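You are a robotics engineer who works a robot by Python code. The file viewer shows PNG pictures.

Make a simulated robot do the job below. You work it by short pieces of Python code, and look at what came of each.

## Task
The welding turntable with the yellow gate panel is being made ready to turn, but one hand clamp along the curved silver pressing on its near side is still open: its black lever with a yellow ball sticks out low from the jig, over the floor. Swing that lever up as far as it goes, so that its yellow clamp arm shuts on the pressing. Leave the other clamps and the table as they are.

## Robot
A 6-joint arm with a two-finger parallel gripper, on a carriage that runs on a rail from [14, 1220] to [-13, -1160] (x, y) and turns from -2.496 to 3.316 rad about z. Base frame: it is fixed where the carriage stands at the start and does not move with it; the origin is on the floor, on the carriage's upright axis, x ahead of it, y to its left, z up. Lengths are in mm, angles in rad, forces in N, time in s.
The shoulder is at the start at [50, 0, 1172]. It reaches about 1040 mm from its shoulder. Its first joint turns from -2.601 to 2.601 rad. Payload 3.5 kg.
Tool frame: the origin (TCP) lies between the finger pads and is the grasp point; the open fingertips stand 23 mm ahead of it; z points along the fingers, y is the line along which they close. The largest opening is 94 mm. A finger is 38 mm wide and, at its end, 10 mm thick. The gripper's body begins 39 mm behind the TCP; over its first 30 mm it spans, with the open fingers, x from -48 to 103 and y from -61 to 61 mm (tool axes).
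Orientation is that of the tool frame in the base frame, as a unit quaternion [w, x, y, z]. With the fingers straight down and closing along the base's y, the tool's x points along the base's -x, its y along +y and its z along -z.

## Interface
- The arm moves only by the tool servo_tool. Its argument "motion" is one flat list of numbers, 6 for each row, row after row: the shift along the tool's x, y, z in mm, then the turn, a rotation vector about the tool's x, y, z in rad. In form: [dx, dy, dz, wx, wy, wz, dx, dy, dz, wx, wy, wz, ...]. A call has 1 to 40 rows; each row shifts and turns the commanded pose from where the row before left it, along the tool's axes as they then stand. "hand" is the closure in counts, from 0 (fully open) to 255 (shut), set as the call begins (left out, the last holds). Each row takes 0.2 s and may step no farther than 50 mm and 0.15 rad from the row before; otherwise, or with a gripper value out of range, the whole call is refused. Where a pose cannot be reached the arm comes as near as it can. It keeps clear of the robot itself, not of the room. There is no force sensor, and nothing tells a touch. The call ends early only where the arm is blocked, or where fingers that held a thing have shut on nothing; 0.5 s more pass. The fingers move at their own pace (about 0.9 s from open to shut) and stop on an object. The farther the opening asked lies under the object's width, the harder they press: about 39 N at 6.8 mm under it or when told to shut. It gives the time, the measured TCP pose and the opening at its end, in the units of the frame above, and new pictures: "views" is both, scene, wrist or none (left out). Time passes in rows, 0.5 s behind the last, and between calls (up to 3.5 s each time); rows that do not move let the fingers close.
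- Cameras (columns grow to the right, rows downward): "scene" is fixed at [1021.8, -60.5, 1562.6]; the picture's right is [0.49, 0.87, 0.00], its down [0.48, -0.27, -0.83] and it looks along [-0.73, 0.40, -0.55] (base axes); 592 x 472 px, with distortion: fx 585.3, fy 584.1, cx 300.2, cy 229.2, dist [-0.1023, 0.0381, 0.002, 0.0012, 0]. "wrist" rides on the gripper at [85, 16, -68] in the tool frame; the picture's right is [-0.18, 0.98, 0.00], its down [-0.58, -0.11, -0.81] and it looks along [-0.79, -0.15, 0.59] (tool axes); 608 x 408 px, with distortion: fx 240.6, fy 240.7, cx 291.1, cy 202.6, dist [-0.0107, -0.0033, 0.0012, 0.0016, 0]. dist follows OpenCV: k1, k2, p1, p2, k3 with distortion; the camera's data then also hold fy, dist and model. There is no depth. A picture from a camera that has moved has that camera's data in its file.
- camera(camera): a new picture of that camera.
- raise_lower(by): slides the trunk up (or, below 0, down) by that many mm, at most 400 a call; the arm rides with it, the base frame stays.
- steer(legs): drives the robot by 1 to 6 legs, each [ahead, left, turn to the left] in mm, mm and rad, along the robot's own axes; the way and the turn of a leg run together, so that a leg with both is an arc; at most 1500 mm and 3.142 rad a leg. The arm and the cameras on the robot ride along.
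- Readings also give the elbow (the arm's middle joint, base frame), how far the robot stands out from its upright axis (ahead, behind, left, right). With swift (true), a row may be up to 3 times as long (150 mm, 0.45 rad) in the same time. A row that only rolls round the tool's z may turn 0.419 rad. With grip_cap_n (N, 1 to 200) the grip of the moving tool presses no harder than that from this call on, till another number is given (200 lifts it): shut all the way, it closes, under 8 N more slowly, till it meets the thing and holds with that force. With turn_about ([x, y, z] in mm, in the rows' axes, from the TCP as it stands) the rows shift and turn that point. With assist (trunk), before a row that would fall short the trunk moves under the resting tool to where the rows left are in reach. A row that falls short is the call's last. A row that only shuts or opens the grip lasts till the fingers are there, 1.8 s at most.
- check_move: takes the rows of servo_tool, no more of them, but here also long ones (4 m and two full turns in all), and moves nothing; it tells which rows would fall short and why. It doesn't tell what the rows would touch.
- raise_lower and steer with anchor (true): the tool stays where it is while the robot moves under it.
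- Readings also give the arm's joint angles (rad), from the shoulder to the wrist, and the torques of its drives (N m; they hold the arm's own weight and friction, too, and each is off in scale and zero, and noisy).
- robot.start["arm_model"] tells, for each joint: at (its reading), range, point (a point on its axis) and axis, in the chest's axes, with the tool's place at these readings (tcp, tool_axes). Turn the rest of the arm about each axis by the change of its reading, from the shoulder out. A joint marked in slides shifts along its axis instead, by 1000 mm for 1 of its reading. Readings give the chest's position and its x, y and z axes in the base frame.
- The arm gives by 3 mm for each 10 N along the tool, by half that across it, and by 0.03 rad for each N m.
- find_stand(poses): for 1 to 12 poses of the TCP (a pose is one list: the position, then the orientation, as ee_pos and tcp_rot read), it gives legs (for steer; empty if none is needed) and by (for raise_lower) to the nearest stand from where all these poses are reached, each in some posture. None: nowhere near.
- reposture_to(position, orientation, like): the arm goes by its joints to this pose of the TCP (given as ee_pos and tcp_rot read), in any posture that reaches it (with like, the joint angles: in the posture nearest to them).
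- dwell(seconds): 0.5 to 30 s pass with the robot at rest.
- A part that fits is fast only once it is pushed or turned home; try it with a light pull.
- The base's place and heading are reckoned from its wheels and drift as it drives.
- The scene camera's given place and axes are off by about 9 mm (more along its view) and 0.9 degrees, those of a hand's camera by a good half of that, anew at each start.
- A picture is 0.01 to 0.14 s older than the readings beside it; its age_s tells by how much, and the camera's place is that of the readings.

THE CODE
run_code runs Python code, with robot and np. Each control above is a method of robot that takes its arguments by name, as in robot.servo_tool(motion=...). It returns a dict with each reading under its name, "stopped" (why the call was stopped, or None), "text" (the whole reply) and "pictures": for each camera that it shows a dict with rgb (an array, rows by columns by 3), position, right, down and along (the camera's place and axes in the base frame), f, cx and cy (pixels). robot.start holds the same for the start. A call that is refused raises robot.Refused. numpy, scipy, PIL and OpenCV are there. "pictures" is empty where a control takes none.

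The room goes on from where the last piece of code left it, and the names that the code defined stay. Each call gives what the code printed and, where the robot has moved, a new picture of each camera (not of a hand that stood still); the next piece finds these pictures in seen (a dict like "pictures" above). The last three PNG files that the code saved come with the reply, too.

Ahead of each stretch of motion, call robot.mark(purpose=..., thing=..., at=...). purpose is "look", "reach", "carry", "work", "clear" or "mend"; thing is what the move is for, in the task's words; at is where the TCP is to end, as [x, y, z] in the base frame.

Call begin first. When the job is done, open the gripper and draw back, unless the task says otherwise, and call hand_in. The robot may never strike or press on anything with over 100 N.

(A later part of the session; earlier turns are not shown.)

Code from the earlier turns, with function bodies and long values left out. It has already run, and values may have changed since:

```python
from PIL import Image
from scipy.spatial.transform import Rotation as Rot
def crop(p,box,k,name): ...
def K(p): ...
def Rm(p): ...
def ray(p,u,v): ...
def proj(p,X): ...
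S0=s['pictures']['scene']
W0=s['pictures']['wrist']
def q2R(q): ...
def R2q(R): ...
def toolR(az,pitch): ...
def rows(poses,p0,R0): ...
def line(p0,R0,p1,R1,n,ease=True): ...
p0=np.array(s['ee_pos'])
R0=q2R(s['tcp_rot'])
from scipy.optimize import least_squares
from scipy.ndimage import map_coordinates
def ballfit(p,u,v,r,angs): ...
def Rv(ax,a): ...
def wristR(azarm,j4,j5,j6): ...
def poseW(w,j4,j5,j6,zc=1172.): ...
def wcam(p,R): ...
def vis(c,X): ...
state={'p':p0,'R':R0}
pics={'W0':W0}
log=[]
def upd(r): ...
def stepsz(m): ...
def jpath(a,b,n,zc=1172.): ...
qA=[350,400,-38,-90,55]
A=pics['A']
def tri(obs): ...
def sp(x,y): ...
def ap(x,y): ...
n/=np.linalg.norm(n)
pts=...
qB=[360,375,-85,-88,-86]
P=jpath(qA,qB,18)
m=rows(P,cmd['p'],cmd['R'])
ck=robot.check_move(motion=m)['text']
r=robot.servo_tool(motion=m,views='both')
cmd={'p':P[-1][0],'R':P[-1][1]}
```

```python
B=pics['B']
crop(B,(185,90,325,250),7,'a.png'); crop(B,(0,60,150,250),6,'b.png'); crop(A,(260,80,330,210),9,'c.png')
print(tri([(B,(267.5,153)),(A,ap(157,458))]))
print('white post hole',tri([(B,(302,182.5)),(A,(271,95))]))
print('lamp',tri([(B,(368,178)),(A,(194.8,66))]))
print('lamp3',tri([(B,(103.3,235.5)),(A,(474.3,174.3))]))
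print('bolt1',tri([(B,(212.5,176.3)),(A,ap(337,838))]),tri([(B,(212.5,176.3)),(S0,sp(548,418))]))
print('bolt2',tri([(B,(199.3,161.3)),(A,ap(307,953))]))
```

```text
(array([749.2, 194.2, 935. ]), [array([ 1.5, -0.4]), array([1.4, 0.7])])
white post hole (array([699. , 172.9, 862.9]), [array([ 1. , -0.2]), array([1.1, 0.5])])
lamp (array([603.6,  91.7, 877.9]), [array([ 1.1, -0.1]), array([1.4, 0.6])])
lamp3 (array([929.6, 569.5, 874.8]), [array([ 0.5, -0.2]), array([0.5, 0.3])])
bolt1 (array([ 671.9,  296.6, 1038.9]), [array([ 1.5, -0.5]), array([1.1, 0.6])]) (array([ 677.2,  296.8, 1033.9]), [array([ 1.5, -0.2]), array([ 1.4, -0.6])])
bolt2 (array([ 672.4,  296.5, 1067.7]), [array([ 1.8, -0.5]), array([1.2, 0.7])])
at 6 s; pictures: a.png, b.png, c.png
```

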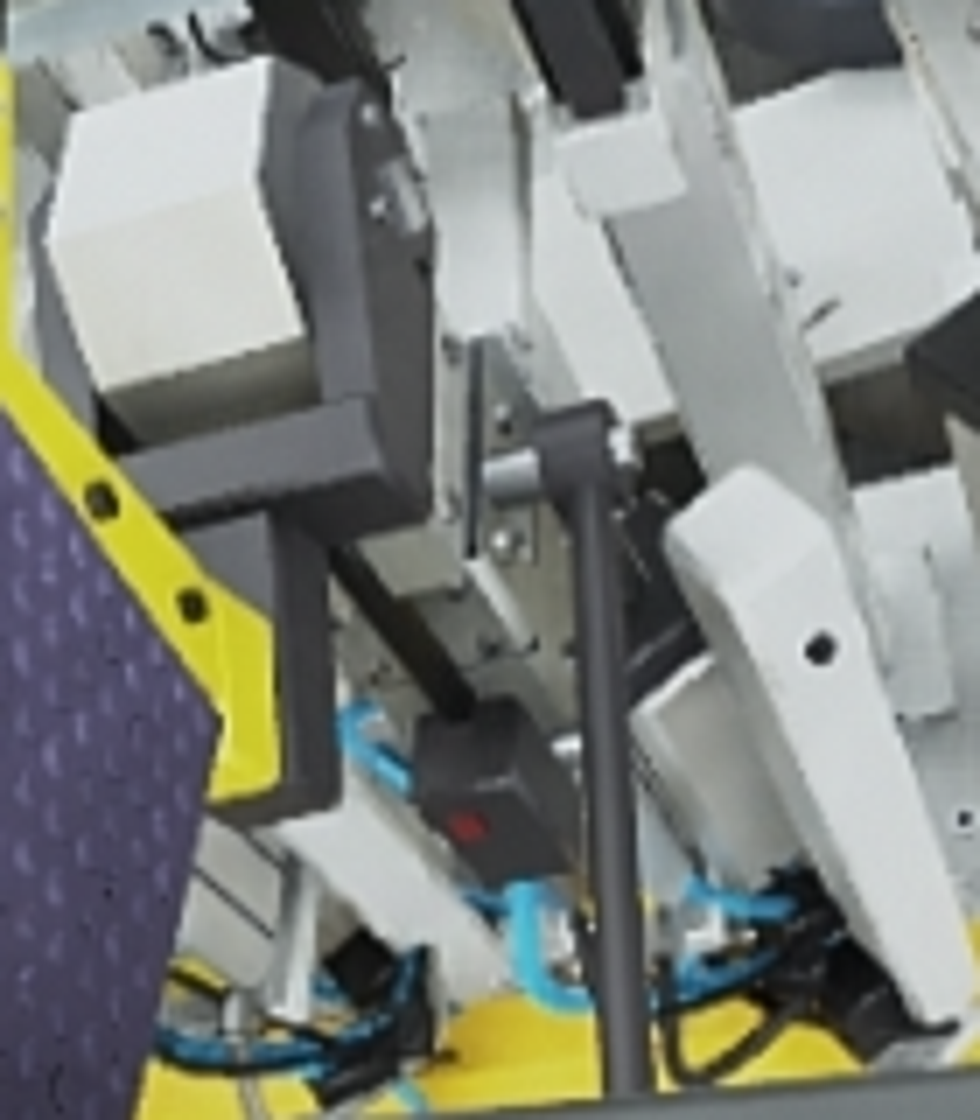

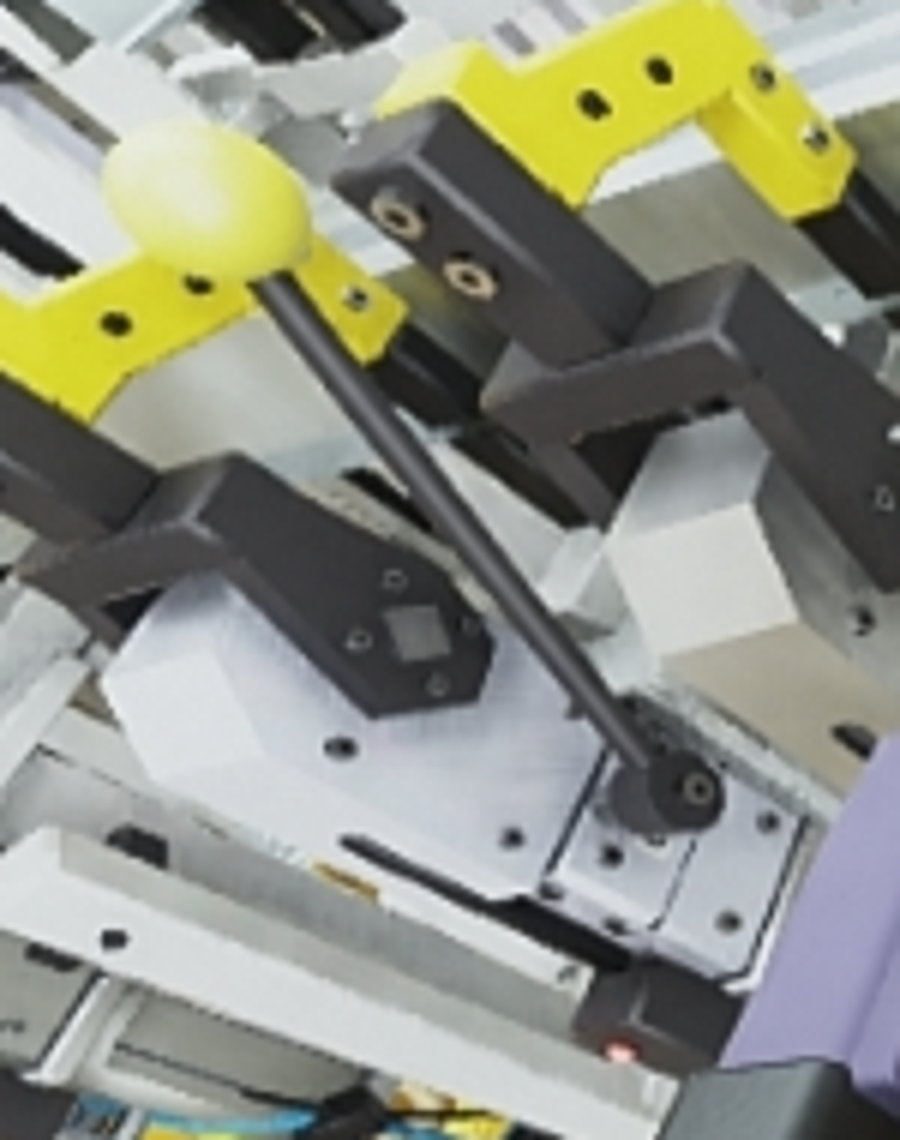

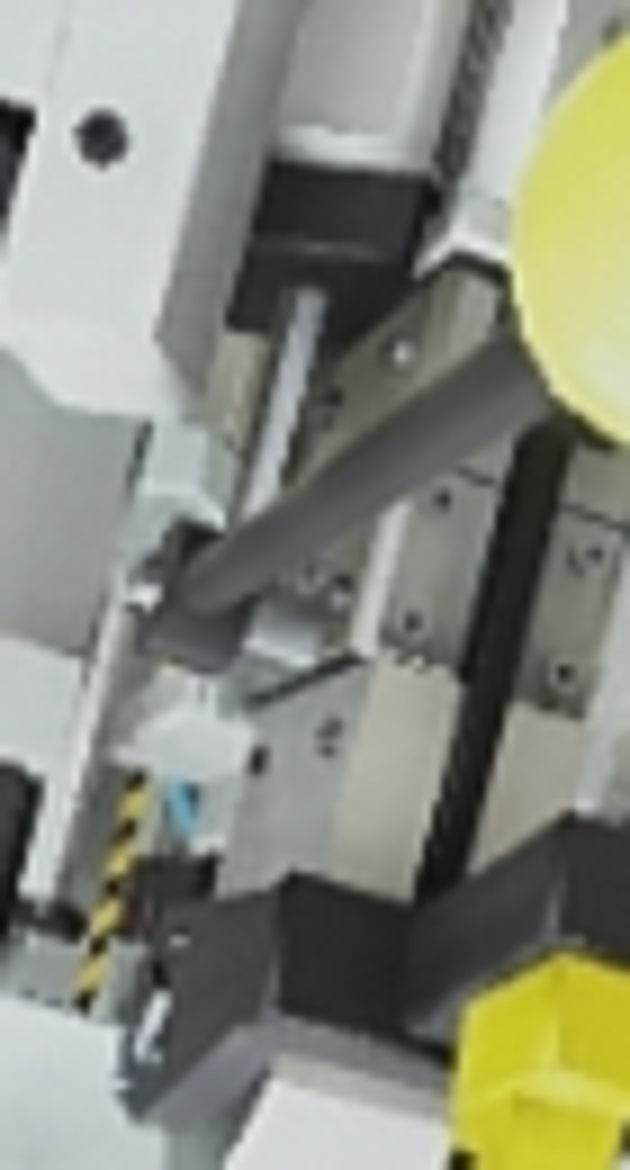

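```python
from PIL import ImageDraw
def tiles(items,name,h=14,k=10,cols=4):
    T=(2*h+1)*k; rowsn=(len(items)+cols-1)//cols; out=Image.new('RGB',(cols*(T+4),rowsn*(T+4)))
    for i,(key,(u,v)) in enumerate(items):
        im=Image.fromarray(pics[key]['rgb']).transform((T,T),Image.AFFINE,(1/k,0,u+.5-T/2/k,0,1/k,v+.5-T/2/k),Image.BICUBIC)
        d=ImageDraw.Draw(im); c=T/2
        for a,b in((-14,-5),(5,14)): d.line([c+a,c,c+b,c],fill=(255,0,255)); d.line([c,c+a,c,c+b],fill=(255,0,255))
        d.text((2,2),f'{key} {u:.1f},{v:.1f}',fill=(255,0,0)); out.paste(im,((i%cols)*(T+4),(i//cols)*(T+4)))
    out.save(name)
pics['S0']=S0
tiles([('W0',(64,253)),('A',(128.7,60)),('B',(418.7,69.3)),('W0',(341,186)),('W0',(52,282)),('A',(122,97.5)),('B',(421,30)),('A',(496.5,16)),('W0',(40,318.7)),('A',(119,140)),('B',(368,178)),('A',(194.8,66)),('B',(103.3,235.2)),('A',(474,174.3)),('B',(18.6,216)),('A',(509,210))],'a.png')
tiles([('S0',(378,222)),('SA',(342,255)),('SB',(329,220))],'b.png',h=55,k=5,cols=3)
crop(W0,(100,95,510,300),3,'c.png')
```

```text
at 6 s; pictures: a.png, b.png, c.png
```

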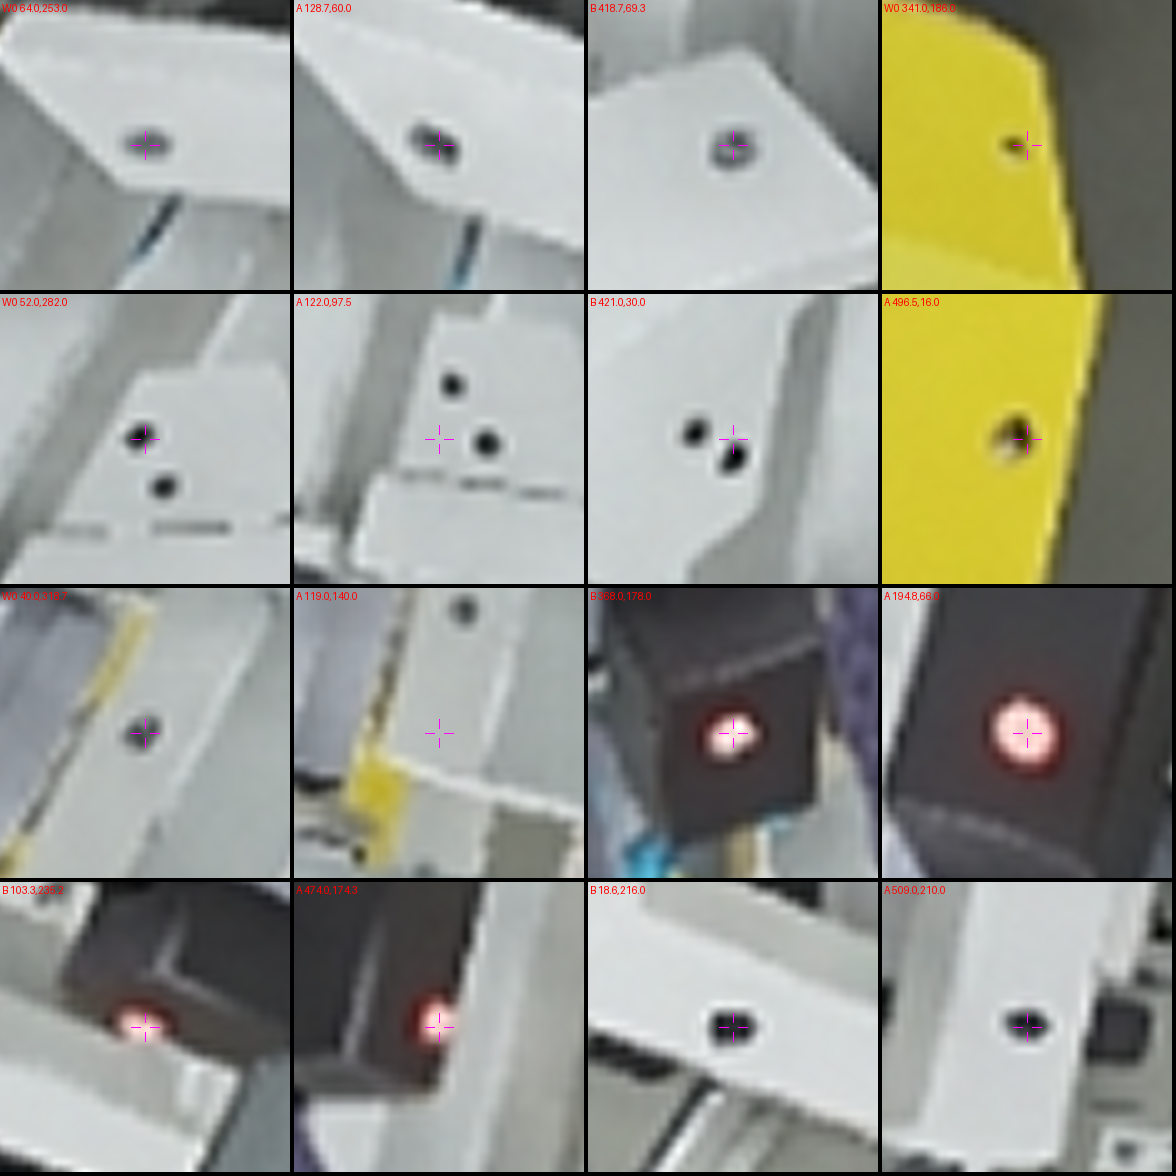

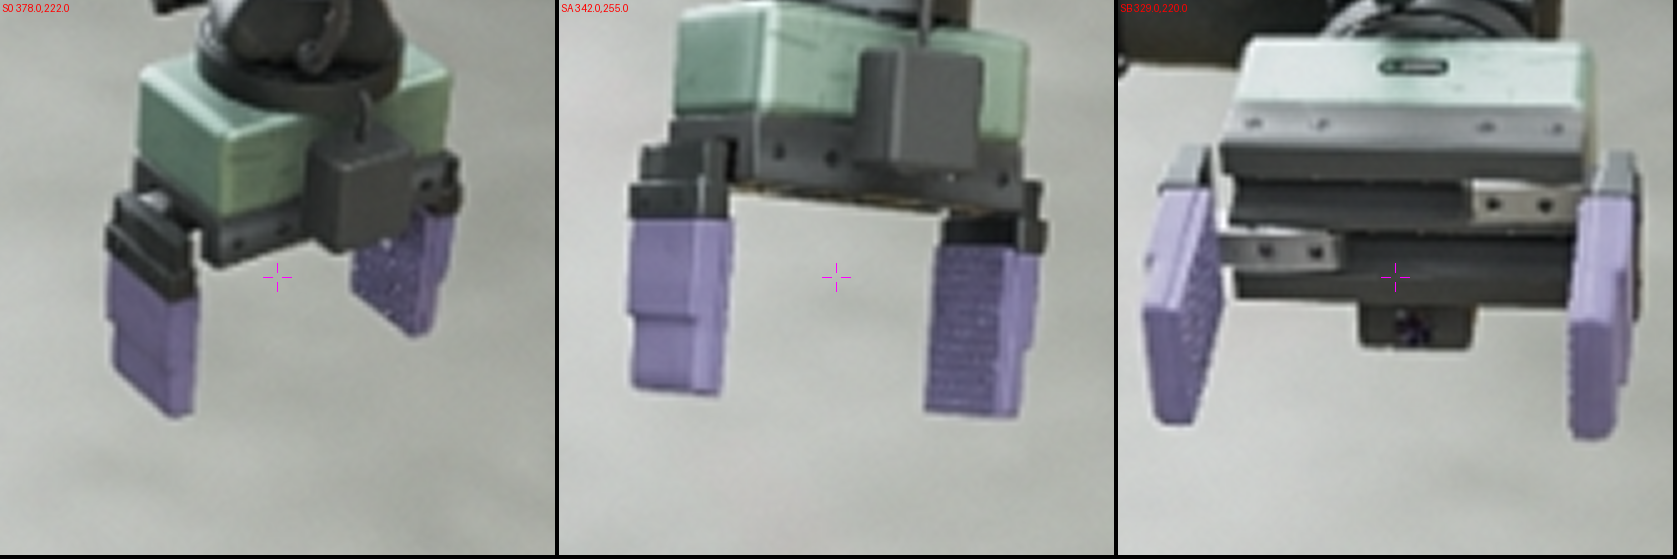

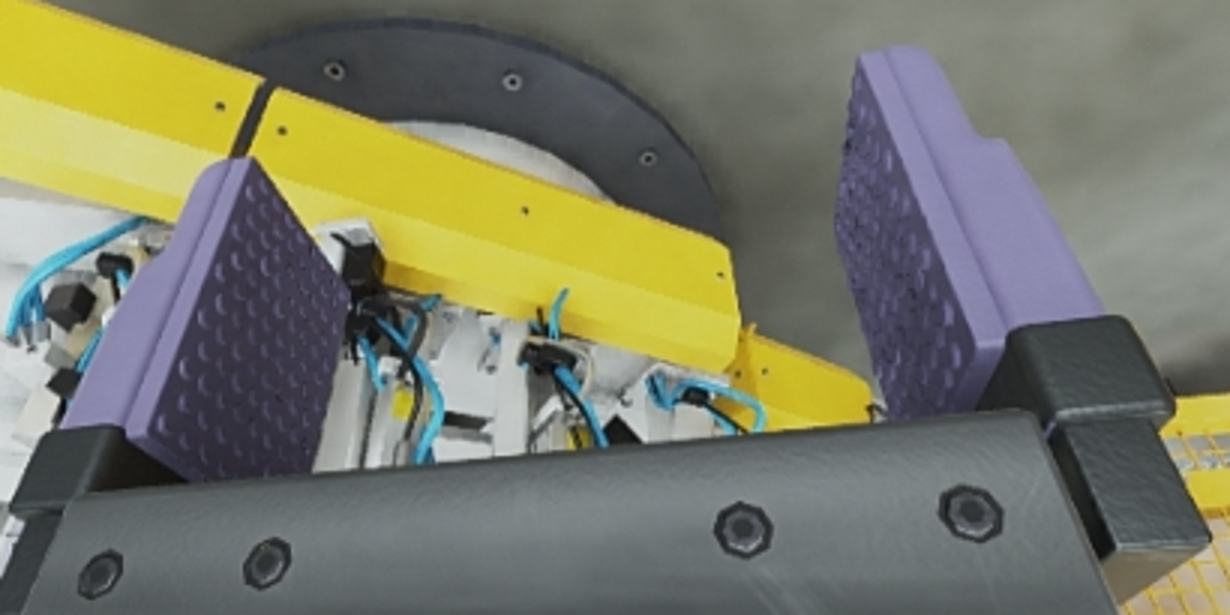

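```python
tp={'W0':(p0,R0),'S0':(p0,R0)}
for k,r in zip('AB',log): tp[k]=tp['S'+k]=(np.array(r['ee_pos']),q2R(r['tcp_rot']))
def wc(x,y): return (100+(x+.5)/3-.5,95+(y+.5)/3-.5)
def bp(x,y): return (185+(x+.5)/7-.5,90+(y+.5)/7-.5)
t0=lambda x,y:(378+(x-277.5)/5,222+(y-277.5)/5); tA=lambda x,y:(342+(x-836.5)/5,255+(y-277.5)/5); tB=lambda x,y:(329+(x-1395.5)/5,220+(y-277.5)/5)
def ballfit2(p,u,v,r,angs,lo=0.75,hi=1.3):
    im=p['rgb'].astype(float); Y=(im[...,0]+im[...,1])/2-im[...,2]; pts=[]
    for a in np.radians(angs):
        rr=np.arange(r*lo,r*hi,0.1); x=u+rr*np.cos(a); y=v+rr*np.sin(a)
        pr=map_coordinates(Y,[y,x],order=3); i=np.argmin(np.gradient(pr)); pts.append((x[i],y[i]))
    D=np.array([ray(p,*q) for q in pts]); f=lambda z: np.arccos(D@ray(p,z[0],z[1]))*p['f']-z[2]
    o=least_squares(f,[u,v,r],loss='soft_l1',f_scale=0.3,diff_step=1e-4); return o.x[:2],o.x[2]/p['f'],np.median(abs(o.fun))
bA=ballfit2(A,340,105.5,24,np.arange(0,360,6)); b0=ballfit2(S0,372.7,353,14.3,np.arange(120,420,8)); print(bA,b0)
obs={
'ball':[('S0',b0[0]),('A',bA[0])],
'hubbolt':[('B',(274.3,153.1)),('A',(275.4,145.3))],
'shaft':[('B',(257.7,157.4)),('A',(291.2,149.8))],
'hub':[('B',(267.0,154.6)),('A',(281.5,146.6))],
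'hole':[('B',(301.9,182.3)),('A',(270.8,94.9))],
'bolt1':[('B',(212.0,176.0)),('A',ap(337,838)),('S0',sp(548,418))],
'bolt2':[('B',(199.0,160.9)),('A',ap(307,953)),('S0',sp(567,315))],
'wcorner':[('B',bp(262,178)),('S0',sp(525,760)),('A',ap(213,775))],
'pl':[('W0',(64.2,252.9)),('A',(128.3,60)),('B',(418.6,69.7))],
'h1':[('W0',(51.5,281.8)),('A',(123.3,92.1)),('B',(421,31.9))],
'h2':[('W0',(53.9,286.7)),('A',(126.7,97.9)),('B',(417.2,29.3))],
'sk':[('W0',(339.7,186.1)),('A',(495,16))],
'b3':[('W0',(39.7,318.7)),('A',(121.5,127.7))],
'lamp':[('B',(367.8,178.3)),('A',(194.6,65.9))],
'lamp3':[('B',(103,235.3)),('A',(473.9,173.9))],
'hole3':[('B',(18.5,216.1)),('A',(509,209.8))],
}
radii=[('S0',b0[1]),('A',bA[1])]
toolobs=[('W0',(19,-47,23),wc(250,157),2),('W0',(-19,-47,23),wc(351,292),2),('W0',(19,47,23),wc(858,55),2),('W0',(-19,47,23),wc(835,222),3),
('SB',(19,-52,23),tB(1163,305),1),('SB',(-19,-52,23),tB(1175,425),1),('SB',(19,52,23),tB(1592,320),1),('SB',(-19,52,23),tB(1592,440),1),
('SA',(19,47,23),tA(925,411),1),('SA',(-19,47,23),tA(993,415),1),('SA',(-19,-47,23),tA(722,396),1),
('S0',(-19,-47,23),t0(193,412),1),('S0',(19,47,23),t0(352,289),1),('S0',(-19,47,23),t0(412,337),1)]
def corr(p,off):
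    c=dict(p); M=Rm(p); U,_,V=np.linalg.svd(M); M=U@V
    c['position']=np.array(p['position'])+M.T@off[:3]; c['right'],c['down'],c['along']=Rot.from_rotvec(off[3:]/1000).as_matrix()@M; return c
def BA():
    names=list(obs); wk=[k for k in pics if not k.startswith('S')]
    x0=np.concatenate([np.zeros(12+6*len(wk)),[21.]]+[tri([(pics[k],uv) for k,uv in obs[n]])[0] for n in names]); o0=13+6*len(wk)
    def cams(x):
        return {k:(corr(pics[k],x[6:12]) if k.startswith('S') else corr(pics[k],x[:6]+x[12+6*wk.index(k):18+6*wk.index(k)])) for k in pics}
    def f(x):
        C=cams(x); res=[x[:12]/np.array([3.5,3.5,4,6,6,6,6,6,9,10,10,10]),x[12:o0-1]/np.tile([.6,.6,.6,1.2,1.2,1.2],len(wk))]
        for i,n in enumerate(names):
            for k,uv in obs[n]: res.append((proj(C[k],x[o0+3*i:o0+3*i+3])[0]-uv)/0.4)
        for k,X,uv,sg in toolobs: res.append((proj(C[k],tp[k][0]+tp[k][1]@np.array(X))[0]-uv)/sg)
        for k,a in radii: res.append([(np.arcsin(x[o0-1]/np.linalg.norm(x[o0:o0+3]-C[k]['position']))-a)*C[k]['f']/0.25])
        return np.concatenate(res)
    o=least_squares(f,x0,loss='soft_l1'); x=o.x; cov=np.linalg.inv(o.jac.T@o.jac); sd=np.sqrt(np.diag(cov))
    print('rms',np.sqrt(np.mean(o.fun**2)),'wrist',x[:6].round(1),'scene',x[6:12].round(1),'r',x[o0-1])
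    X={n:x[o0+3*i:o0+3*i+3] for i,n in enumerate(names)}
    for i,n in enumerate(names): print(n,X[n].round(1),sd[o0+3*i:o0+3*i+3].round(1))
    return x,X,cams(x)
xb,X,C=BA()
d=X['hub']-X['ball']; print(np.linalg.norm(d),np.degrees(np.arctan2(d[1],d[0])),d)
```

```text
(array([339.32825814, 106.57842861]), np.float64(0.0888333872419058), np.float64(0.1760953121340325)) (array([372.52775578, 353.08877366]), np.float64(0.023701611370342816), np.float64(0.1384292059310166))
rms 14.644079903929285 wrist [ 2.3 -0.6  1.8  3.4  1.4 -2.9] scene [ 0.8 -2.6 -3.4 -5.9  1.3 -6. ] r 20.627123375992305
ball [537.5 328.7 945.8] [1.2 0.7 1.1]
hubbolt [733.1 189.7 939.3] [3.3 1.8 2.1]
shaft [751.7 215.3 937.9] [3.5 1.6 2.1]
hub [742.6 199.2 937.5] [3.5 1.7 2.2]
hole [697.8 174.3 863.6] [3.1 2.  2.8]
bolt1 [ 673.3  296.5 1037.4] [1.8 0.9 1. ]
bolt2 [ 673.6  296.4 1066.4] [1.8 0.8 0.9]
wcorner [ 743.3  233.4 1050.2] [2.5 1.9 2.2]
pl [ 827.4 -384.8  735.9] [ 7.8 13.8  7.5]
h1 [ 864.8 -424.1  818.9] [ 9.1 15.4  6.4]
h2 [ 865.3 -403.   835.9] [ 9.  14.8  6.1]
sk [972.  553.5 475.2] [9.8 2.3 8.3]
b3 [ 934.5 -489.5  917.3] [225.4 321.9  47.6]
lamp [602.4  94.6 878.4] [2.  2.4 2.3]
lamp3 [927.1 567.6 876.6] [6.1 2.5 3.2]
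hole3 [1194.1  763.8  890.1] [12.   6.   4.3]
242.71470020834963 -32.280938661588486 [ 205.08112318 -129.55143083   -8.28162922]
at 6 s; pictures: none, as the robot has not moved
```

```python
obs.pop('wcorner'); obs.pop('b3')
obs['hub2']=[('W0',(84,292.5)),('A',(160.5,109.5))]
xb,X,C=BA()
d=X['hub']-X['ball']; print(np.linalg.norm(d),np.degrees(np.arctan2(d[1],d[0])),d)
rb=20.6
b1=ballfit2(S0,143.4,476,26,np.arange(196,345,4),0.85,1.15); print(b1)
B2=C['S0']['position']+ray(C['S0'],*b1[0])*rb/np.sin(b1[1]); print('ball2',B2)
def atz(c,uv,z): d=ray(c,*uv); return c['position']+d*(z-c['position'][2])/d[2]
print('hub2 z',atz(C['A'],(160.5,109.5),937),atz(C['W0'],(84,292.5),937))
b3=ballfit2(B,34.5,93,15,np.r_[np.arange(150,360,8),np.arange(0,30,8)],0.7,1.35); print(b3)
B3=C['B']['position']+ray(C['B'],*b3[0])*rb/np.sin(b3[1]); H3=atz(C['B'],(112.5,190.5),937); print('ball3',B3,'hub3',H3,np.linalg.norm(B3-H3))
for z in (1160,1170,1177): b=atz(C['B'],b3[0],z); print(z,b,b-H3,np.linalg.norm(b-H3))
for z in (1150,1160,1170,1177): b=atz(C['S0'],b1[0],z); print(z,b)
az=np.arctan2(d[1],d[0]); U=np.array([np.cos(az),np.sin(az),0]); Hh=np.array([-U[1],U[0],0]); Z=np.array([0,0,1.])
loc=lambda P_: (np.array([U,Hh,Z])@(np.array(P_)-X['hub'])).round(1)
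for n in ('bolt1','bolt2','shaft','hubbolt','hole'): print(n,loc(X[n]))
for n,o in {'block outer low':[(C['B'],bp(338,805)),(C['A'],ap(410,605))],'block outer up':[(C['B'],bp(281,788)),(C['A'],ap(405,697))],'pivot':[(C['B'],bp(403,195)),(C['A'],ap(130,745))],'frame':[(C['B'],bp(368,400)),(C['A'],ap(215,735)),(C['S0'],sp(420,652))],'ytop':[(C['B'],(172,87)),(C['S0'],sp(640,318))],'ytop2':[(C['B'],(173,137)),(C['S0'],sp(605,117))]}.items():
    t=tri(o); print(n,loc(t[0]),t[1])
```

```text
rms 14.72174488100628 wrist [ 2.5 -0.1  1.1  0.8  1.6 -3.2] scene [ 2.6 -1.8 -1.6 -6.5  2.8 -7.2] r 20.655763062257158
ball [537.2 329.1 945.5] [1.1 0.7 1. ]
hubbolt [735.3 188.5 937.8] [3.2 1.7 2.1]
shaft [754.2 214.3 936.4] [3.4 1.5 2.1]
hub [745. 198. 936.] [3.4 1.7 2.1]
hole [699.9 172.9 861.4] [3.  1.9 2.7]
bolt1 [ 673.6  296.5 1037.4] [1.7 0.8 1. ]
bolt2 [ 673.9  296.3 1066.5] [1.7 0.8 0.9]
pl [ 833.1 -395.9  730.1] [ 7.6 13.4  7.2]
h1 [ 871.7 -436.5  814.1] [ 8.9 14.9  6.2]
h2 [ 872.1 -415.   831.3] [ 8.7 14.3  5.8]
sk [968.3 553.5 476.1] [9.8 2.3 8.3]
lamp [603.4  92.8 876.7] [2.  2.4 2.3]
lamp3 [931.9 569.6 874.3] [6.  2.6 3.2]
hole3 [1203.7  768.6  887.2] [11.7  6.   4.2]
hub2 [6.465e+02 9.000e-01 9.323e+02] [23.8 28.4  8.2]
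245.86675604243214 -32.236386106536216 [ 207.81215051 -131.0506775    -9.50219746]
(array([142.82534201, 475.08786712]), np.float64(0.040031037115130286), np.float64(0.15188644813974506))
ball2 [ 719.8355887   -37.22023698 1149.77589326]
hub2 z [633.69061634  16.09758165 937.        ] [631.2120573   19.46965784 937.        ]
(array([34.3608589 , 93.01576482]), np.float64(0.03394872351618631), np.float64(0.09056486967482869))
ball3 [1008.68058551  433.22902192 1121.58073084] hub3 [946.30129719 478.03379429 937.        ] 199.92170826221655
1160 [ 830.1662058   389.20369678 1160.        ] [-116.13509139  -88.8300975   223.        ] 266.6592313681671
1170 [ 783.70140218  377.74451859 1170.        ] [-162.59989501 -100.2892757   233.        ] 301.3065958093321
1177 [ 751.17603964  369.72309385 1177.        ] [-195.12525755 -108.31070043  240.        ] 327.727133394459
1150 [ 719.99939473  -37.23166073 1150.        ]
1160 [ 727.30868104  -37.74140695 1160.        ]
1170 [ 734.61796734  -38.25115316 1170.        ]
1177 [ 739.73446775  -38.60797551 1177.        ]
bolt1 [-112.9   45.2  101.4]
bolt2 [-112.5   45.3  130.5]
shaft [-0.8 18.6  0.4]
hubbolt [ -3.1 -13.2   1.8]
hole [-24.7 -45.3 -74.6]
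block outer low [-122.2   45.1   43.9] [array([-0.2,  0.1]), array([-0.1, -0.1])]
block outer up [-131.3   45.9   66.4] [array([-0.3,  0.1]), array([-0.2, -0.1])]
pivot [ 2.7 11.3 87.5] [array([-0.7,  0.2]), array([-0.6, -0.3])]
frame [-63.1  18.6  86.4] [array([-0.1,  3.3]), array([-2.5,  2.1]), array([1.4, 2.3])]
ytop [-55.4  45.3 189.8] [array([ 1., -0.]), array([ 0.9, -0.5])]
ytop2 [-118.9   46.9  175.5] [array([-1.7,  0.1]), array([-1.2,  0.7])]
at 6 s; pictures: none, as the robot has not moved
```

```python
def resid():
    for n in obs: print(n,[(k,(proj(C[k],X[n])[0]-uv).round(1).tolist()) for k,uv in obs[n]])
    for k,Xt,uv,sg in toolobs: print(k,Xt,(proj(C[k],tp[k][0]+tp[k][1]@np.array(Xt))[0]-uv).round(1))
resid()
```

```text
ball [('S0', [0.2, -0.0]), ('A', [-0.1, -0.1])]
hubbolt [('B', [-0.3, 0.1]), ('A', [-0.3, -0.1])]
shaft [('B', [-0.0, 0.0]), ('A', [-0.0, -0.0])]
hub [('B', [0.3, -0.1]), ('A', [0.3, 0.1])]
hole [('B', [0.0, -0.0]), ('A', [0.0, 0.0])]
bolt1 [('B', [0.1, -0.1]), ('A', [0.0, -0.1]), ('S0', [0.1, -0.1])]
bolt2 [('B', [-0.0, 0.0]), ('A', [0.1, 0.1]), ('S0', [-0.2, 0.1])]
pl [('W0', [-0.1, -0.0]), ('A', [0.1, 0.0]), ('B', [0.0, 0.0])]
h1 [('W0', [-0.0, 0.0]), ('A', [0.1, -0.0]), ('B', [0.1, -0.0])]
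h2 [('W0', [-0.1, 0.0]), ('A', [0.1, -0.0]), ('B', [-0.0, -0.0])]
sk [('W0', [-0.0, -0.1]), ('A', [0.0, 0.0])]
lamp [('B', [0.0, -0.0]), ('A', [0.0, 0.0])]
lamp3 [('B', [0.0, -0.0]), ('A', [0.0, 0.0])]
hole3 [('B', [-0.1, 0.1]), ('A', [-0.1, -0.1])]
hub2 [('W0', [0.1, 0.2]), ('A', [-0.0, -0.2])]
W0 (19, -47, 23) [ 0.7 -0.9]
W0 (-19, -47, 23) [0.5 1.5]
W0 (19, 47, 23) [-1.2  0.3]
W0 (-19, 47, 23) [-1.6  4.6]
SB (19, -52, 23) [84.8  4. ]
SB (-19, -52, 23) [82.9  3.9]
SB (19, 52, 23) [-85.4  -1. ]
SB (-19, 52, 23) [-82.3  -1.5]
SA (19, 47, 23) [-0.7 -1. ]
SA (-19, 47, 23) [-0.2 -0.4]
SA (-19, -47, 23) [ 0.7 -0.2]
S0 (-19, -47, 23) [0.5 0.4]
S0 (19, 47, 23) [-0.9  0.3]
S0 (-19, 47, 23) [-0.3  0.5]
at 6 s; pictures: none, as the robot has not moved
```

```python
toolobs=[(k,((Xt[0],-Xt[1],Xt[2]) if k=='SB' else Xt),uv,sg) for k,Xt,uv,sg in toolobs]
xb,X,C=BA()
def setgeo(hub,ball):
    global HUB,LL,U,Hh,TH0
    HUB=np.array(hub,float); d=HUB-ball; LL=np.linalg.norm(d); az=np.arctan2(d[1],d[0]); U=np.array([np.cos(az),np.sin(az),0]); Hh=np.array([-U[1],U[0],0]); TH0=np.degrees(np.arcsin(-d[2]/LL)); print('L',LL,'az',np.degrees(az),'th0',TH0)
setgeo(X['hub'],X['ball'])
print('clamp2 block',[atz(C['S0'],uv,1146).round() for uv in [(209.5,392),(236,392)]],'frame',atz(C['S0'],(266,428),1095).round())
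def ballat(th): t=np.radians(th); return HUB+LL*(-np.cos(t)*U+np.sin(t)*Z)
def tang(th): t=np.radians(th); return np.sin(t)*U+np.cos(t)*Z
def gpose(th,zw,al=15,off=np.array([0,0,2.]),dr=0):
    a=np.radians(al); y=-(Hh*np.cos(a)-tang(th)*np.sin(a)); b=ballat(th); b=b+dr*(b-HUB)/LL
    e1=-Z-(-Z@y)*y; e1/=np.linalg.norm(e1); e2=np.cross(y,e1); e2*=np.sign(e2@U)
    rr=np.hypot(172+off[2],off[0]); ph=np.arccos(np.clip((b[2]-zw)/(rr*e1[2]),-1,1))-np.arctan2(off[0],172+off[2])
    z=np.cos(ph)*e1+np.sin(ph)*e2; R=np.column_stack([np.cross(y,z),y,z]); return b-R@off,R
def boxpts(lo,hi,st=6):
    g=np.meshgrid(*[np.linspace(a,b,max(2,int((b-a)/st)+1)) for a,b in zip(lo,hi)]); return np.stack(g,-1).reshape(-1,3)
def clamp_pts(frac):
    # (u,lat,z) about the pivot in the open state
    Q=np.vstack([boxpts((-135,45,-46),(-60,67,-5)),boxpts((-127,45,-10),(-98,67,92)),boxpts((-120,42,70),(-15,70,112)),boxpts((-78,11,-32),(20,100,12))])
    a=np.radians(90*frac); return np.column_stack([Q[:,0]*np.cos(a)+Q[:,2]*np.sin(a),Q[:,1],-Q[:,0]*np.sin(a)+Q[:,2]*np.cos(a)+88])
def boxd(Q,lo,hi): return np.linalg.norm(np.maximum(0,np.maximum(np.array(lo)-Q,Q-np.array(hi))),axis=1).min()
def clear(p,R,Q,w=41,fingers=True):
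    T=(Q-p)@R; o={}
    if fingers: o['fing']=min(boxd(T,(-19,w/2,-39),(19,w/2+14,23)),boxd(T,(-19,-w/2-14,-39),(19,-w/2,23)))
    o['body']=boxd(T,(-30,-48,-90),(30,48,-39)); o['box']=boxd(T,(-48,-18,-150),(0,18,-39)); o['cam']=boxd(T,(40,-8,-110),(105,40,-45))
    W=p-172*R[:,2]; o['wrist']=np.linalg.norm(Q-W,axis=1).min()-52
    S_=np.array([50,0,W[2]]); e=W-S_; t=np.clip((Q-S_)@e/(e@e),0,1); o['arm']=np.linalg.norm(Q-S_-t[:,None]*e,axis=1).min()-45
    k=min(o,key=o.get); return f'{k}:{o[k]:.0f}'
F=np.array([U,Hh,Z]); a2=np.radians(-18); F2=np.array([[np.cos(a2),np.sin(a2),0],[-np.sin(a2),np.cos(a2),0],Z])
c2=atz(C['S0'],(236,392),1146); Q2=(clamp_pts(1)-[-46,67,210])@F2+c2
for al in (15,18):
  zw0=X['ball'][2]+174*np.cos(np.radians(10))*np.cos(np.radians(al)); print('al',al,'zw0',zw0)
  for th in (TH0,13,20,30,45,60,75,90,100,110,115,120):
    p,R=gpose(th,zw0+(45 if th>5 else 0),al)
    rod=np.array([HUB+(ballat(th)-HUB)*t for t in np.linspace(0,.9,60)])
    print(round(th),p.round(),'pitch',np.degrees(np.arcsin(R[2,2])).round(),[clear(p,R,HUB+clamp_pts(f)@F) for f in (0,min(1,th/113),1)],'rod(axis)',clear(p,R,rod,fingers=False),'cl2',clear(p,R,Q2))
```

```text
rms 0.34765775469247656 wrist [ 2.5  0.4  1.   2.1  1.9 -3.7] scene [ 1.7  0.1 10.6 -6.7  1.   0.9] r 20.51195541578084
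ball [536.4 329.6 946.7] [1.  0.7 1. ]
hubbolt [732.4 190.  939.6] [3.  1.6 1.9]
shaft [751.2 215.6 938.2] [3.1 1.4 1.9]
hub [742.  199.5 937.8] [3.1 1.6 2. ]
hole [697.3 174.7 863.7] [2.8 1.8 2.5]
bolt1 [ 671.4  297.1 1038.4] [1.5 0.8 0.9]
bolt2 [ 671.8  296.9 1067.2] [1.5 0.8 0.8]
pl [ 828.  -387.5  734.3] [ 7.3 12.8  6.9]
h1 [ 865.8 -427.4  817.6] [ 8.5 14.4  5.9]
h2 [ 866.3 -406.2  834.6] [ 8.4 13.8  5.6]
sk [968.  553.5 478.3] [9.7 2.3 8.2]
lamp [601.6  95.  878.7] [1.8 2.2 2.1]
lamp3 [927.2 568.2 877. ] [5.7 2.5 3. ]
hole3 [1195.8  765.   890.3] [11.3  5.8  4. ]
hub2 [645.4   2.4 933.4] [23.7 28.4  8.1]
L 243.46227081398462 az -32.33939377353404 th0 2.0991903426248237
clamp2 block [array([ 662.,   47., 1146.]), array([ 673.,   68., 1146.])] frame [ 686.   90. 1095.]
al 15 zw0 1112.2138436416801
2 [536. 330. 949.] pitch -72.0 ['cam:22', 'cam:22', 'cam:115'] rod(axis) body:46 cl2 cam:189
13 [541. 327. 994.] pitch -71.0 ['cam:24', 'cam:22', 'cam:105'] rod(axis) body:51 cl2 cam:188
20 [ 548.  323. 1023.] pitch -51.0 ['cam:49', 'fing:64', 'cam:129'] rod(axis) body:61 cl2 cam:216
30 [ 562.  313. 1061.] pitch -34.0 ['fing:61', 'fing:49', 'fing:144'] rod(axis) body:65 cl2 fing:213
45 [ 595.  292. 1110.] pitch -16.0 ['fing:27', 'fing:32', 'fing:107'] rod(axis) body:62 cl2 fing:183
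60 [ 637.  265. 1149.] pitch -3.0 ['fing:5', 'fing:15', 'fing:62'] rod(axis) body:54 cl2 fing:141
75 [ 687.  234. 1173.] pitch 5.0 ['body:8', 'fing:11', 'fing:8'] rod(axis) body:45 cl2 fing:112
90 [ 740.  200. 1181.] pitch 8.0 ['body:10', 'fing:6', 'body:8'] rod(axis) box:34 cl2 body:82
100 [ 776.  177. 1177.] pitch 7.0 ['body:9', 'fing:5', 'body:7'] rod(axis) box:26 cl2 body:67
110 [ 810.  156. 1166.] pitch 3.0 ['body:14', 'fing:3', 'body:6'] rod(axis) box:20 cl2 body:54
115 [ 827.  145. 1158.] pitch 0.0 ['body:22', 'fing:3', 'fing:3'] rod(axis) box:17 cl2 body:49
120 [ 843.  135. 1149.] pitch -3.0 ['wrist:33', 'body:2', 'body:2'] rod(axis) box:15 cl2 body:43
al 18 zw0 1109.665889994753
2 [536. 330. 949.] pitch -69.0 ['cam:20', 'cam:20', 'cam:115'] rod(axis) body:46 cl2 cam:191
13 [541. 327. 994.] pitch -69.0 ['cam:23', 'cam:20', 'cam:105'] rod(axis) body:52 cl2 cam:191
20 [ 548.  323. 1023.] pitch -50.0 ['cam:50', 'fing:64', 'cam:130'] rod(axis) body:62 cl2 cam:221
30 [ 562.  313. 1061.] pitch -33.0 ['fing:62', 'fing:50', 'fing:145'] rod(axis) body:65 cl2 fing:213
45 [ 595.  292. 1110.] pitch -15.0 ['fing:29', 'fing:33', 'fing:108'] rod(axis) body:62 cl2 fing:182
60 [ 637.  265. 1149.] pitch -2.0 ['fing:5', 'fing:16', 'fing:63'] rod(axis) body:53 cl2 fing:141
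75 [ 687.  234. 1173.] pitch 6.0 ['body:10', 'fing:11', 'fing:8'] rod(axis) body:44 cl2 fing:113
90 [ 740.  200. 1181.] pitch 9.0 ['body:11', 'fing:5', 'fing:10'] rod(axis) box:33 cl2 body:80
100 [ 776.  177. 1177.] pitch 8.0 ['body:10', 'fing:5', 'body:9'] rod(axis) box:25 cl2 body:64
110 [ 810.  155. 1166.] pitch 4.0 ['body:17', 'fing:3', 'fing:4'] rod(axis) box:19 cl2 body:50
115 [ 827.  145. 1158.] pitch 1.0 ['body:24', 'fing:1', 'fing:1'] rod(axis) box:17 cl2 body:45
120 [ 843.  135. 1149.] pitch -2.0 ['body:38', 'body:4', 'body:4'] rod(axis) box:15 cl2 body:40
at 6 s; pictures: none, as the robot has not moved
```

```python
AL=16; zw0=X['ball'][2]+174*np.cos(np.radians(10))*np.cos(np.radians(AL))
pg,Rg=gpose(TH0,zw0,AL); Wg=pg-172*Rg[:,2]
def ikw(W,R,g):
    az=np.arctan2(W[1],W[0]-50)
    o=least_squares(lambda j: Rot.from_matrix(wristR(az,*np.radians(j)).T@R).as_rotvec(),g); return o.x
jg=ikw(Wg,Rg,[-15,-90,-115]); print(Wg,jg)
for th in (20,45,70,90,115):
    p,R=gpose(th,zw0+45,AL); W=p-172*R[:,2]; print(th,W.round(),ikw(W,R,[-60,-60,-90]).round())
qG=[Wg[0],Wg[1],*jg]
P=jpath(qB,qG,10); m=rows(P,cmd['p'],cmd['R']); print(stepsz(m)); ck=robot.check_move(motion=m)['text']; print(ck)
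for p,R in P: print(p.round(),clear(p,R,HUB+clamp_pts(0)@F,w=94),clear(p,R,X['ball'][None],w=94))
assert 'every row' in ck
robot.mark(purpose='reach',thing='yellow ball of the open clamp lever',at=[float(x) for x in pg])
r=robot.servo_tool(motion=m,views='both'); upd(r); pics['C']=r['pictures']['wrist']; pics['SC']=r['pictures']['scene']
cmd={'p':P[-1][0],'R':P[-1][1]}
print(P[-1][0],R2q(P[-1][1]))
crop(pics['C'],(0,0,608,408),2,'a.png')
```

```text
[ 535.52427789  385.70209082 1111.41461436] [ -15.10692808 -101.32049626 -112.71504679]
20 [ 473.  401. 1156.] [ -39.  -90. -115.]
45 [ 443.  360. 1156.] [ -73.  -67. -108.]
70 [ 505.  295. 1156.] [-94. -50. -93.]
90 [ 577.  248. 1156.] [-102.  -42.  -81.]
115 [ 663.  198. 1156.] [-91. -36. -82.]
(np.float64(23.3), np.float64(0.137))
every row is in reach
[ 506.  267. 1136.] fing:98 box:162
[ 514.  266. 1116.] fing:84 box:146
[ 520.  267. 1097.] fing:77 fing:126
[ 525.  270. 1079.] fing:71 fing:105
[ 528.  276. 1062.] fing:68 fing:85
[ 531.  283. 1047.] fing:60 fing:66
[ 533.  293. 1034.] fing:61 fing:51
[ 534.  304. 1023.] cam:52 fing:40
[ 535.  316. 1015.] cam:39 fing:39
[ 536.  330. 1009.] cam:28 fing:47
clock: 8.4
ee_pos: [535.0, 333.0, 1007.8]
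tcp_rot: [0.159, 0.952, -0.259, 0.047]
grip_width: 94.3
joint angles: [-0.675, 0.0, 0.103, 0.119, -0.267, -1.772, -1.962]
joint torques: [0.67, -0.02, 0.22, -0.02, -0.26, -0.12, 0.05]
elbow: [453.1, 325.3, 1173.6]
joints allow a turn about the tool's z of: [4.887, -1.047]
trunk travel left (down, up): [-697.0, 273.0]
robot x, y, heading: [-0.4, -3.9, -0.001]
stands out: [629.0, 287.0, 1431.0, 1372.0]
chest position: [-0.5, 0.3, 1172.0]
chest axes: [[1.0, 0.0, 0.0001], [0.0, 1.0, 0.0], [-0.0001, 0.0, 1.0]]
[ 536.42841698  330.28417458 1009.1748266 ] [0.15690871957400954, 0.9522248102848045, -0.2580637578602947, 0.04528422770387155]
at 8 s; pictures: scene, wrist, a.png
```

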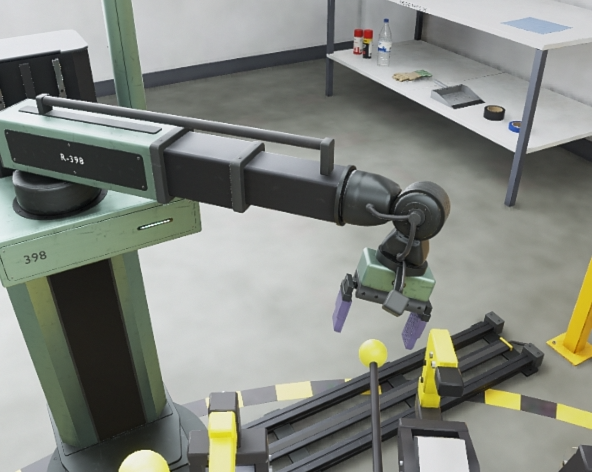

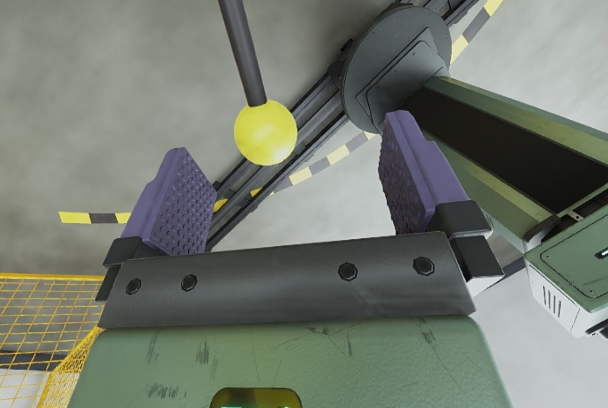

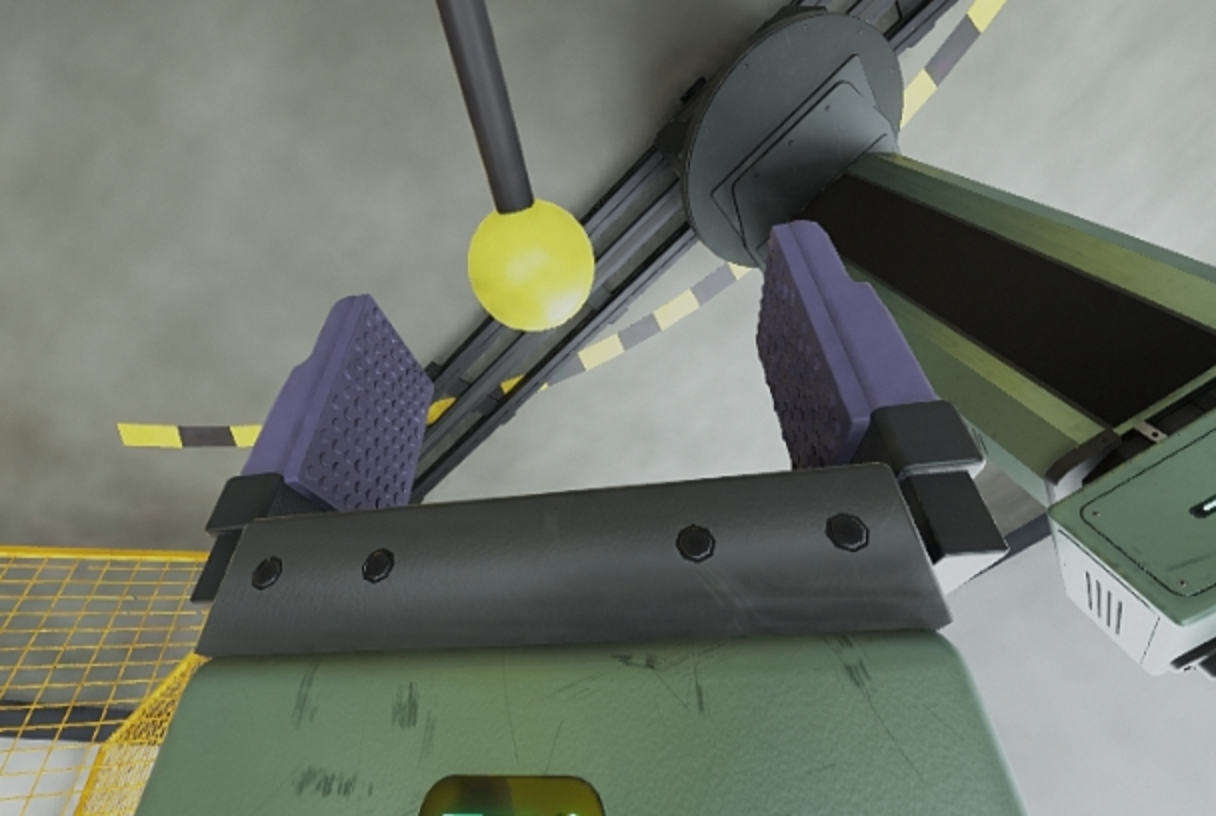

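```python
tp['C']=tp['SC']=(state['p'],state['R'])
bC=ballfit2(pics['C'],265.3,132,32,np.r_[np.arange(-80,230,5)]); print(bC)
obs['ball'].append(('C',bC[0])); radii.append(('C',bC[1]))
xb,X,C=BA(); setgeo(X['hub'],X['ball'])
def ballintool(pic,r,b,rb):
    c=corr(pic,xb[:6]); Pw=c['position']+ray(c,*b[0])*rb/np.sin(b[1]); return Pw,q2R(r['tcp_rot']).T@(Pw-np.array(r['ee_pos']))
print(ballintool(pics['C'],state['r'],bC,20.5))
print(proj(C['C'],[HUB+(X['ball']-HUB)*t for t in (0.92,0.8,0.7,0.68)]))
def fk(r):
    j=r['joint angles']; az=-j[0]+r['robot x, y, heading'][2]*0; W=np.array([50,0,r['chest position'][2]])+(400+1000*(j[2]+j[3]))*np.array([np.cos(az),np.sin(az),0]); R=wristR(az,*j[4:]); return W+172*R[:,2]
for r in log: print(fk(r).round(1),r['ee_pos'])
print('ball in tool after lowering',state['R'].T@(X['ball']-(state['p']-[0,0,60])))
```

```text
(array([265.62847239, 133.31911697]), np.float64(0.12499957007530525), np.float64(0.13042137555902933))
rms 0.3468046164421586 wrist [ 2.5  0.5  0.6  2.   1.9 -3.7] scene [ 1.9  0.1 11.5 -6.8  1.2  0.8] r 20.385918564450712
ball [536.1 329.7 946.7] [0.7 0.5 0.8]
hubbolt [732.3 190.  939.6] [2.9 1.6 1.8]
shaft [751.  215.6 938.2] [3.  1.4 1.8]
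hub [741.8 199.5 937.8] [3.  1.5 1.9]
hole [697.  174.7 863.7] [2.7 1.8 2.4]
bolt1 [ 671.1  297.2 1038.5] [1.3 0.7 0.8]
bolt2 [ 671.5  296.9 1067.3] [1.4 0.7 0.8]
pl [ 827.8 -387.7  734.3] [ 7.  12.4  6.6]
h1 [ 865.7 -427.6  817.6] [ 8.1 13.8  5.7]
h2 [ 866.1 -406.4  834.7] [ 8.  13.3  5.3]
sk [967.5 553.5 478.5] [9.7 2.3 8.2]
lamp [601.4  95.  878.7] [1.7 2.2 2. ]
lamp3 [927.  568.3 877. ] [5.4 2.3 2.8]
hole3 [1195.6  765.1  890.3] [10.8  5.5  3.8]
hub2 [644.5   3.2 933.8] [23.4 28.1  8. ]
L 243.61867156752996 az -32.32598587338623 th0 2.098217984458923
(array([535.36704222, 329.85806856, 945.17416108]), array([ -8.935493  , -15.04344134,  60.21506448]))
[[257.30223302 103.23781906]
 [241.87293356  47.10083294]
 [225.2936805  -13.45080823]
 [221.46721246 -27.4661192 ]]
[ 433.4  336.6 1037.1] [433.0, 337.5, 1036.9]
[ 493.8  271.9 1158. ] [494.8, 273.0, 1156.7]
[ 536.5  332.5 1009.4] [535.0, 333.0, 1007.8]
ball in tool after lowering [2.33987586 1.85137062 2.10671535]
at 8 s; pictures: none, as the robot has not moved
```

```python
robot.mark(purpose='reach',thing='yellow ball of the open clamp lever',at=[float(x) for x in pg])
r=robot.raise_lower(by=-60); upd(r)
pics['D']=robot.camera(camera='wrist')['pictures']['wrist']
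c=corr(pics['D'],xb[:6]); uv=proj(c,X['ball'])[0]; rad=240.6*20.4/np.linalg.norm(X['ball']-c['position'])
bD=ballfit2(pics['D'],*uv,rad,np.r_[np.arange(-80,50,4),np.arange(130,235,4)]); print(uv,bD,ballintool(pics['D'],r,bD,20.4),fk(r))
```

```text
clock: 9.6
ee_pos: [536.0, 331.3, 949.1]
tcp_rot: [0.157, 0.952, -0.26, 0.046]
grip_width: 94.3
joint angles: [-0.674, 0.0, 0.103, 0.119, -0.264, -1.768, -1.962]
joint torques: [0.12, -0.02, 0.02, -0.32, -0.32, -0.23, 0.01]
elbow: [456.5, 323.6, 1113.4]
trunk travel left (down, up): [-637.0, 333.0]
robot x, y, heading: [-0.4, -3.9, -0.001]
stands out: [629.0, 287.0, 1431.0, 1372.0]
chest position: [-1.2, -0.0, 1111.9]
chest axes: [[1.0, 0.0, 0.0], [0.0, 1.0, 0.0], [0.0, 0.0, 1.0]]
[285.73097867 190.14287264] (array([285.9632152 , 187.96050731]), np.float64(0.18125450634172763), np.float64(0.21070992642130193)) (array([534.45435469, 330.0243625 , 943.33136255]), array([-1.69315983,  0.24203652,  5.86242924])) [537.12650577 332.77952654 949.07728061]
at 10 s; pictures: scene, wrist
```

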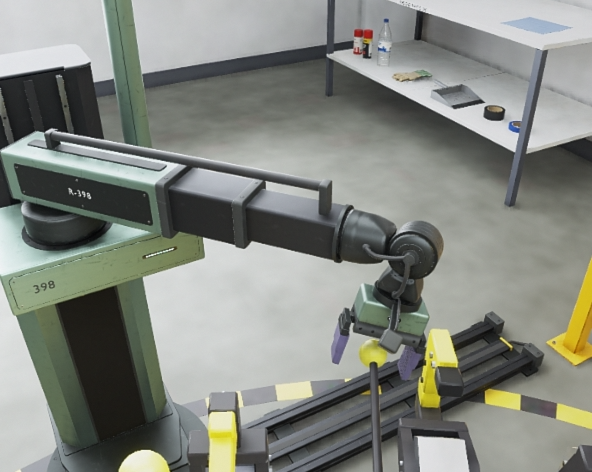

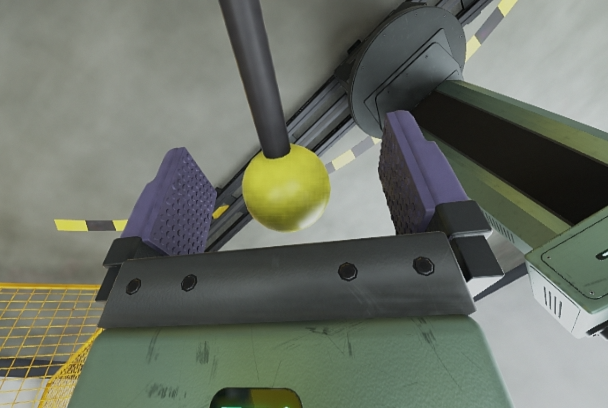

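```python
robot.mark(purpose='reach',thing='yellow ball of the open clamp lever',at=[float(x) for x in pg])
r=robot.servo_tool(motion=[0,0,0,0,0,0],hand=255,views='both'); upd(r); pics['E']=r['pictures']['wrist']
cmd['p']=cmd['p']-[0,0,60]
def force(r):
    j=r['joint angles']; t=np.array(r['joint torques']); az=-j[0]; e=np.array([np.cos(az),np.sin(az),0]); S_=np.array([50,0,0]); W=S_+(400+1000*(j[2]+j[3]))*e; R=wristR(az,*j[4:]); Pb=W+175*R[:,2]
    a5=Rv([0,0,1],az)@Rv([1,0,0],j[4])@np.array([0,-1,0.])
    J=np.array([np.cross(-Z,Pb-S_)/1000,e,e,np.cross(e,Pb-W)/1000,np.cross(a5,Pb-W)/1000])
    g=np.array([0,0,0,J[3,2],J[4,2]])*5.8; w=1/np.array([.5,.4,.4,.12,.12])
    f=np.linalg.lstsq(J*w[:,None],(t[[0,2,3,4,5]]-g)*w,rcond=None)[0]; return f
for q in log: print((F@force(q)).round(1))
crop(pics['E'],(160,60,420,280),4,'a.png')
```

```text
clock: 11.2
ee_pos: [536.2, 331.6, 949.6]
tcp_rot: [0.156, 0.952, -0.261, 0.045]
grip_width: 41.3
joint angles: [-0.674, 0.0, 0.103, 0.119, -0.264, -1.768, -1.962]
joint torques: [0.69, -0.02, 0.44, 0.47, -0.65, -0.33, 0.03]
elbow: [453.6, 322.8, 1111.5]
joints allow a turn about the tool's z of: [4.887, -1.047]
trunk travel left (down, up): [-637.0, 333.0]
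robot x, y, heading: [-0.4, -3.9, -0.001]
stands out: [629.0, 287.0, 1431.0, 1372.0]
chest position: [0.6, 0.2, 1112.0]
chest axes: [[1.0, 0.0, -0.0001], [0.0, 1.0, -0.0002], [0.0001, 0.0002, 1.0]]
[ 1.5  0.1 -1.4]
[-0.7 -0.4 -0.2]
[ 0.9 -0.2 -2.8]
[ 0.2 -0.2  0.5]
[1.1 0.1 5.6]
at 11 s; pictures: scene, wrist, a.png
```

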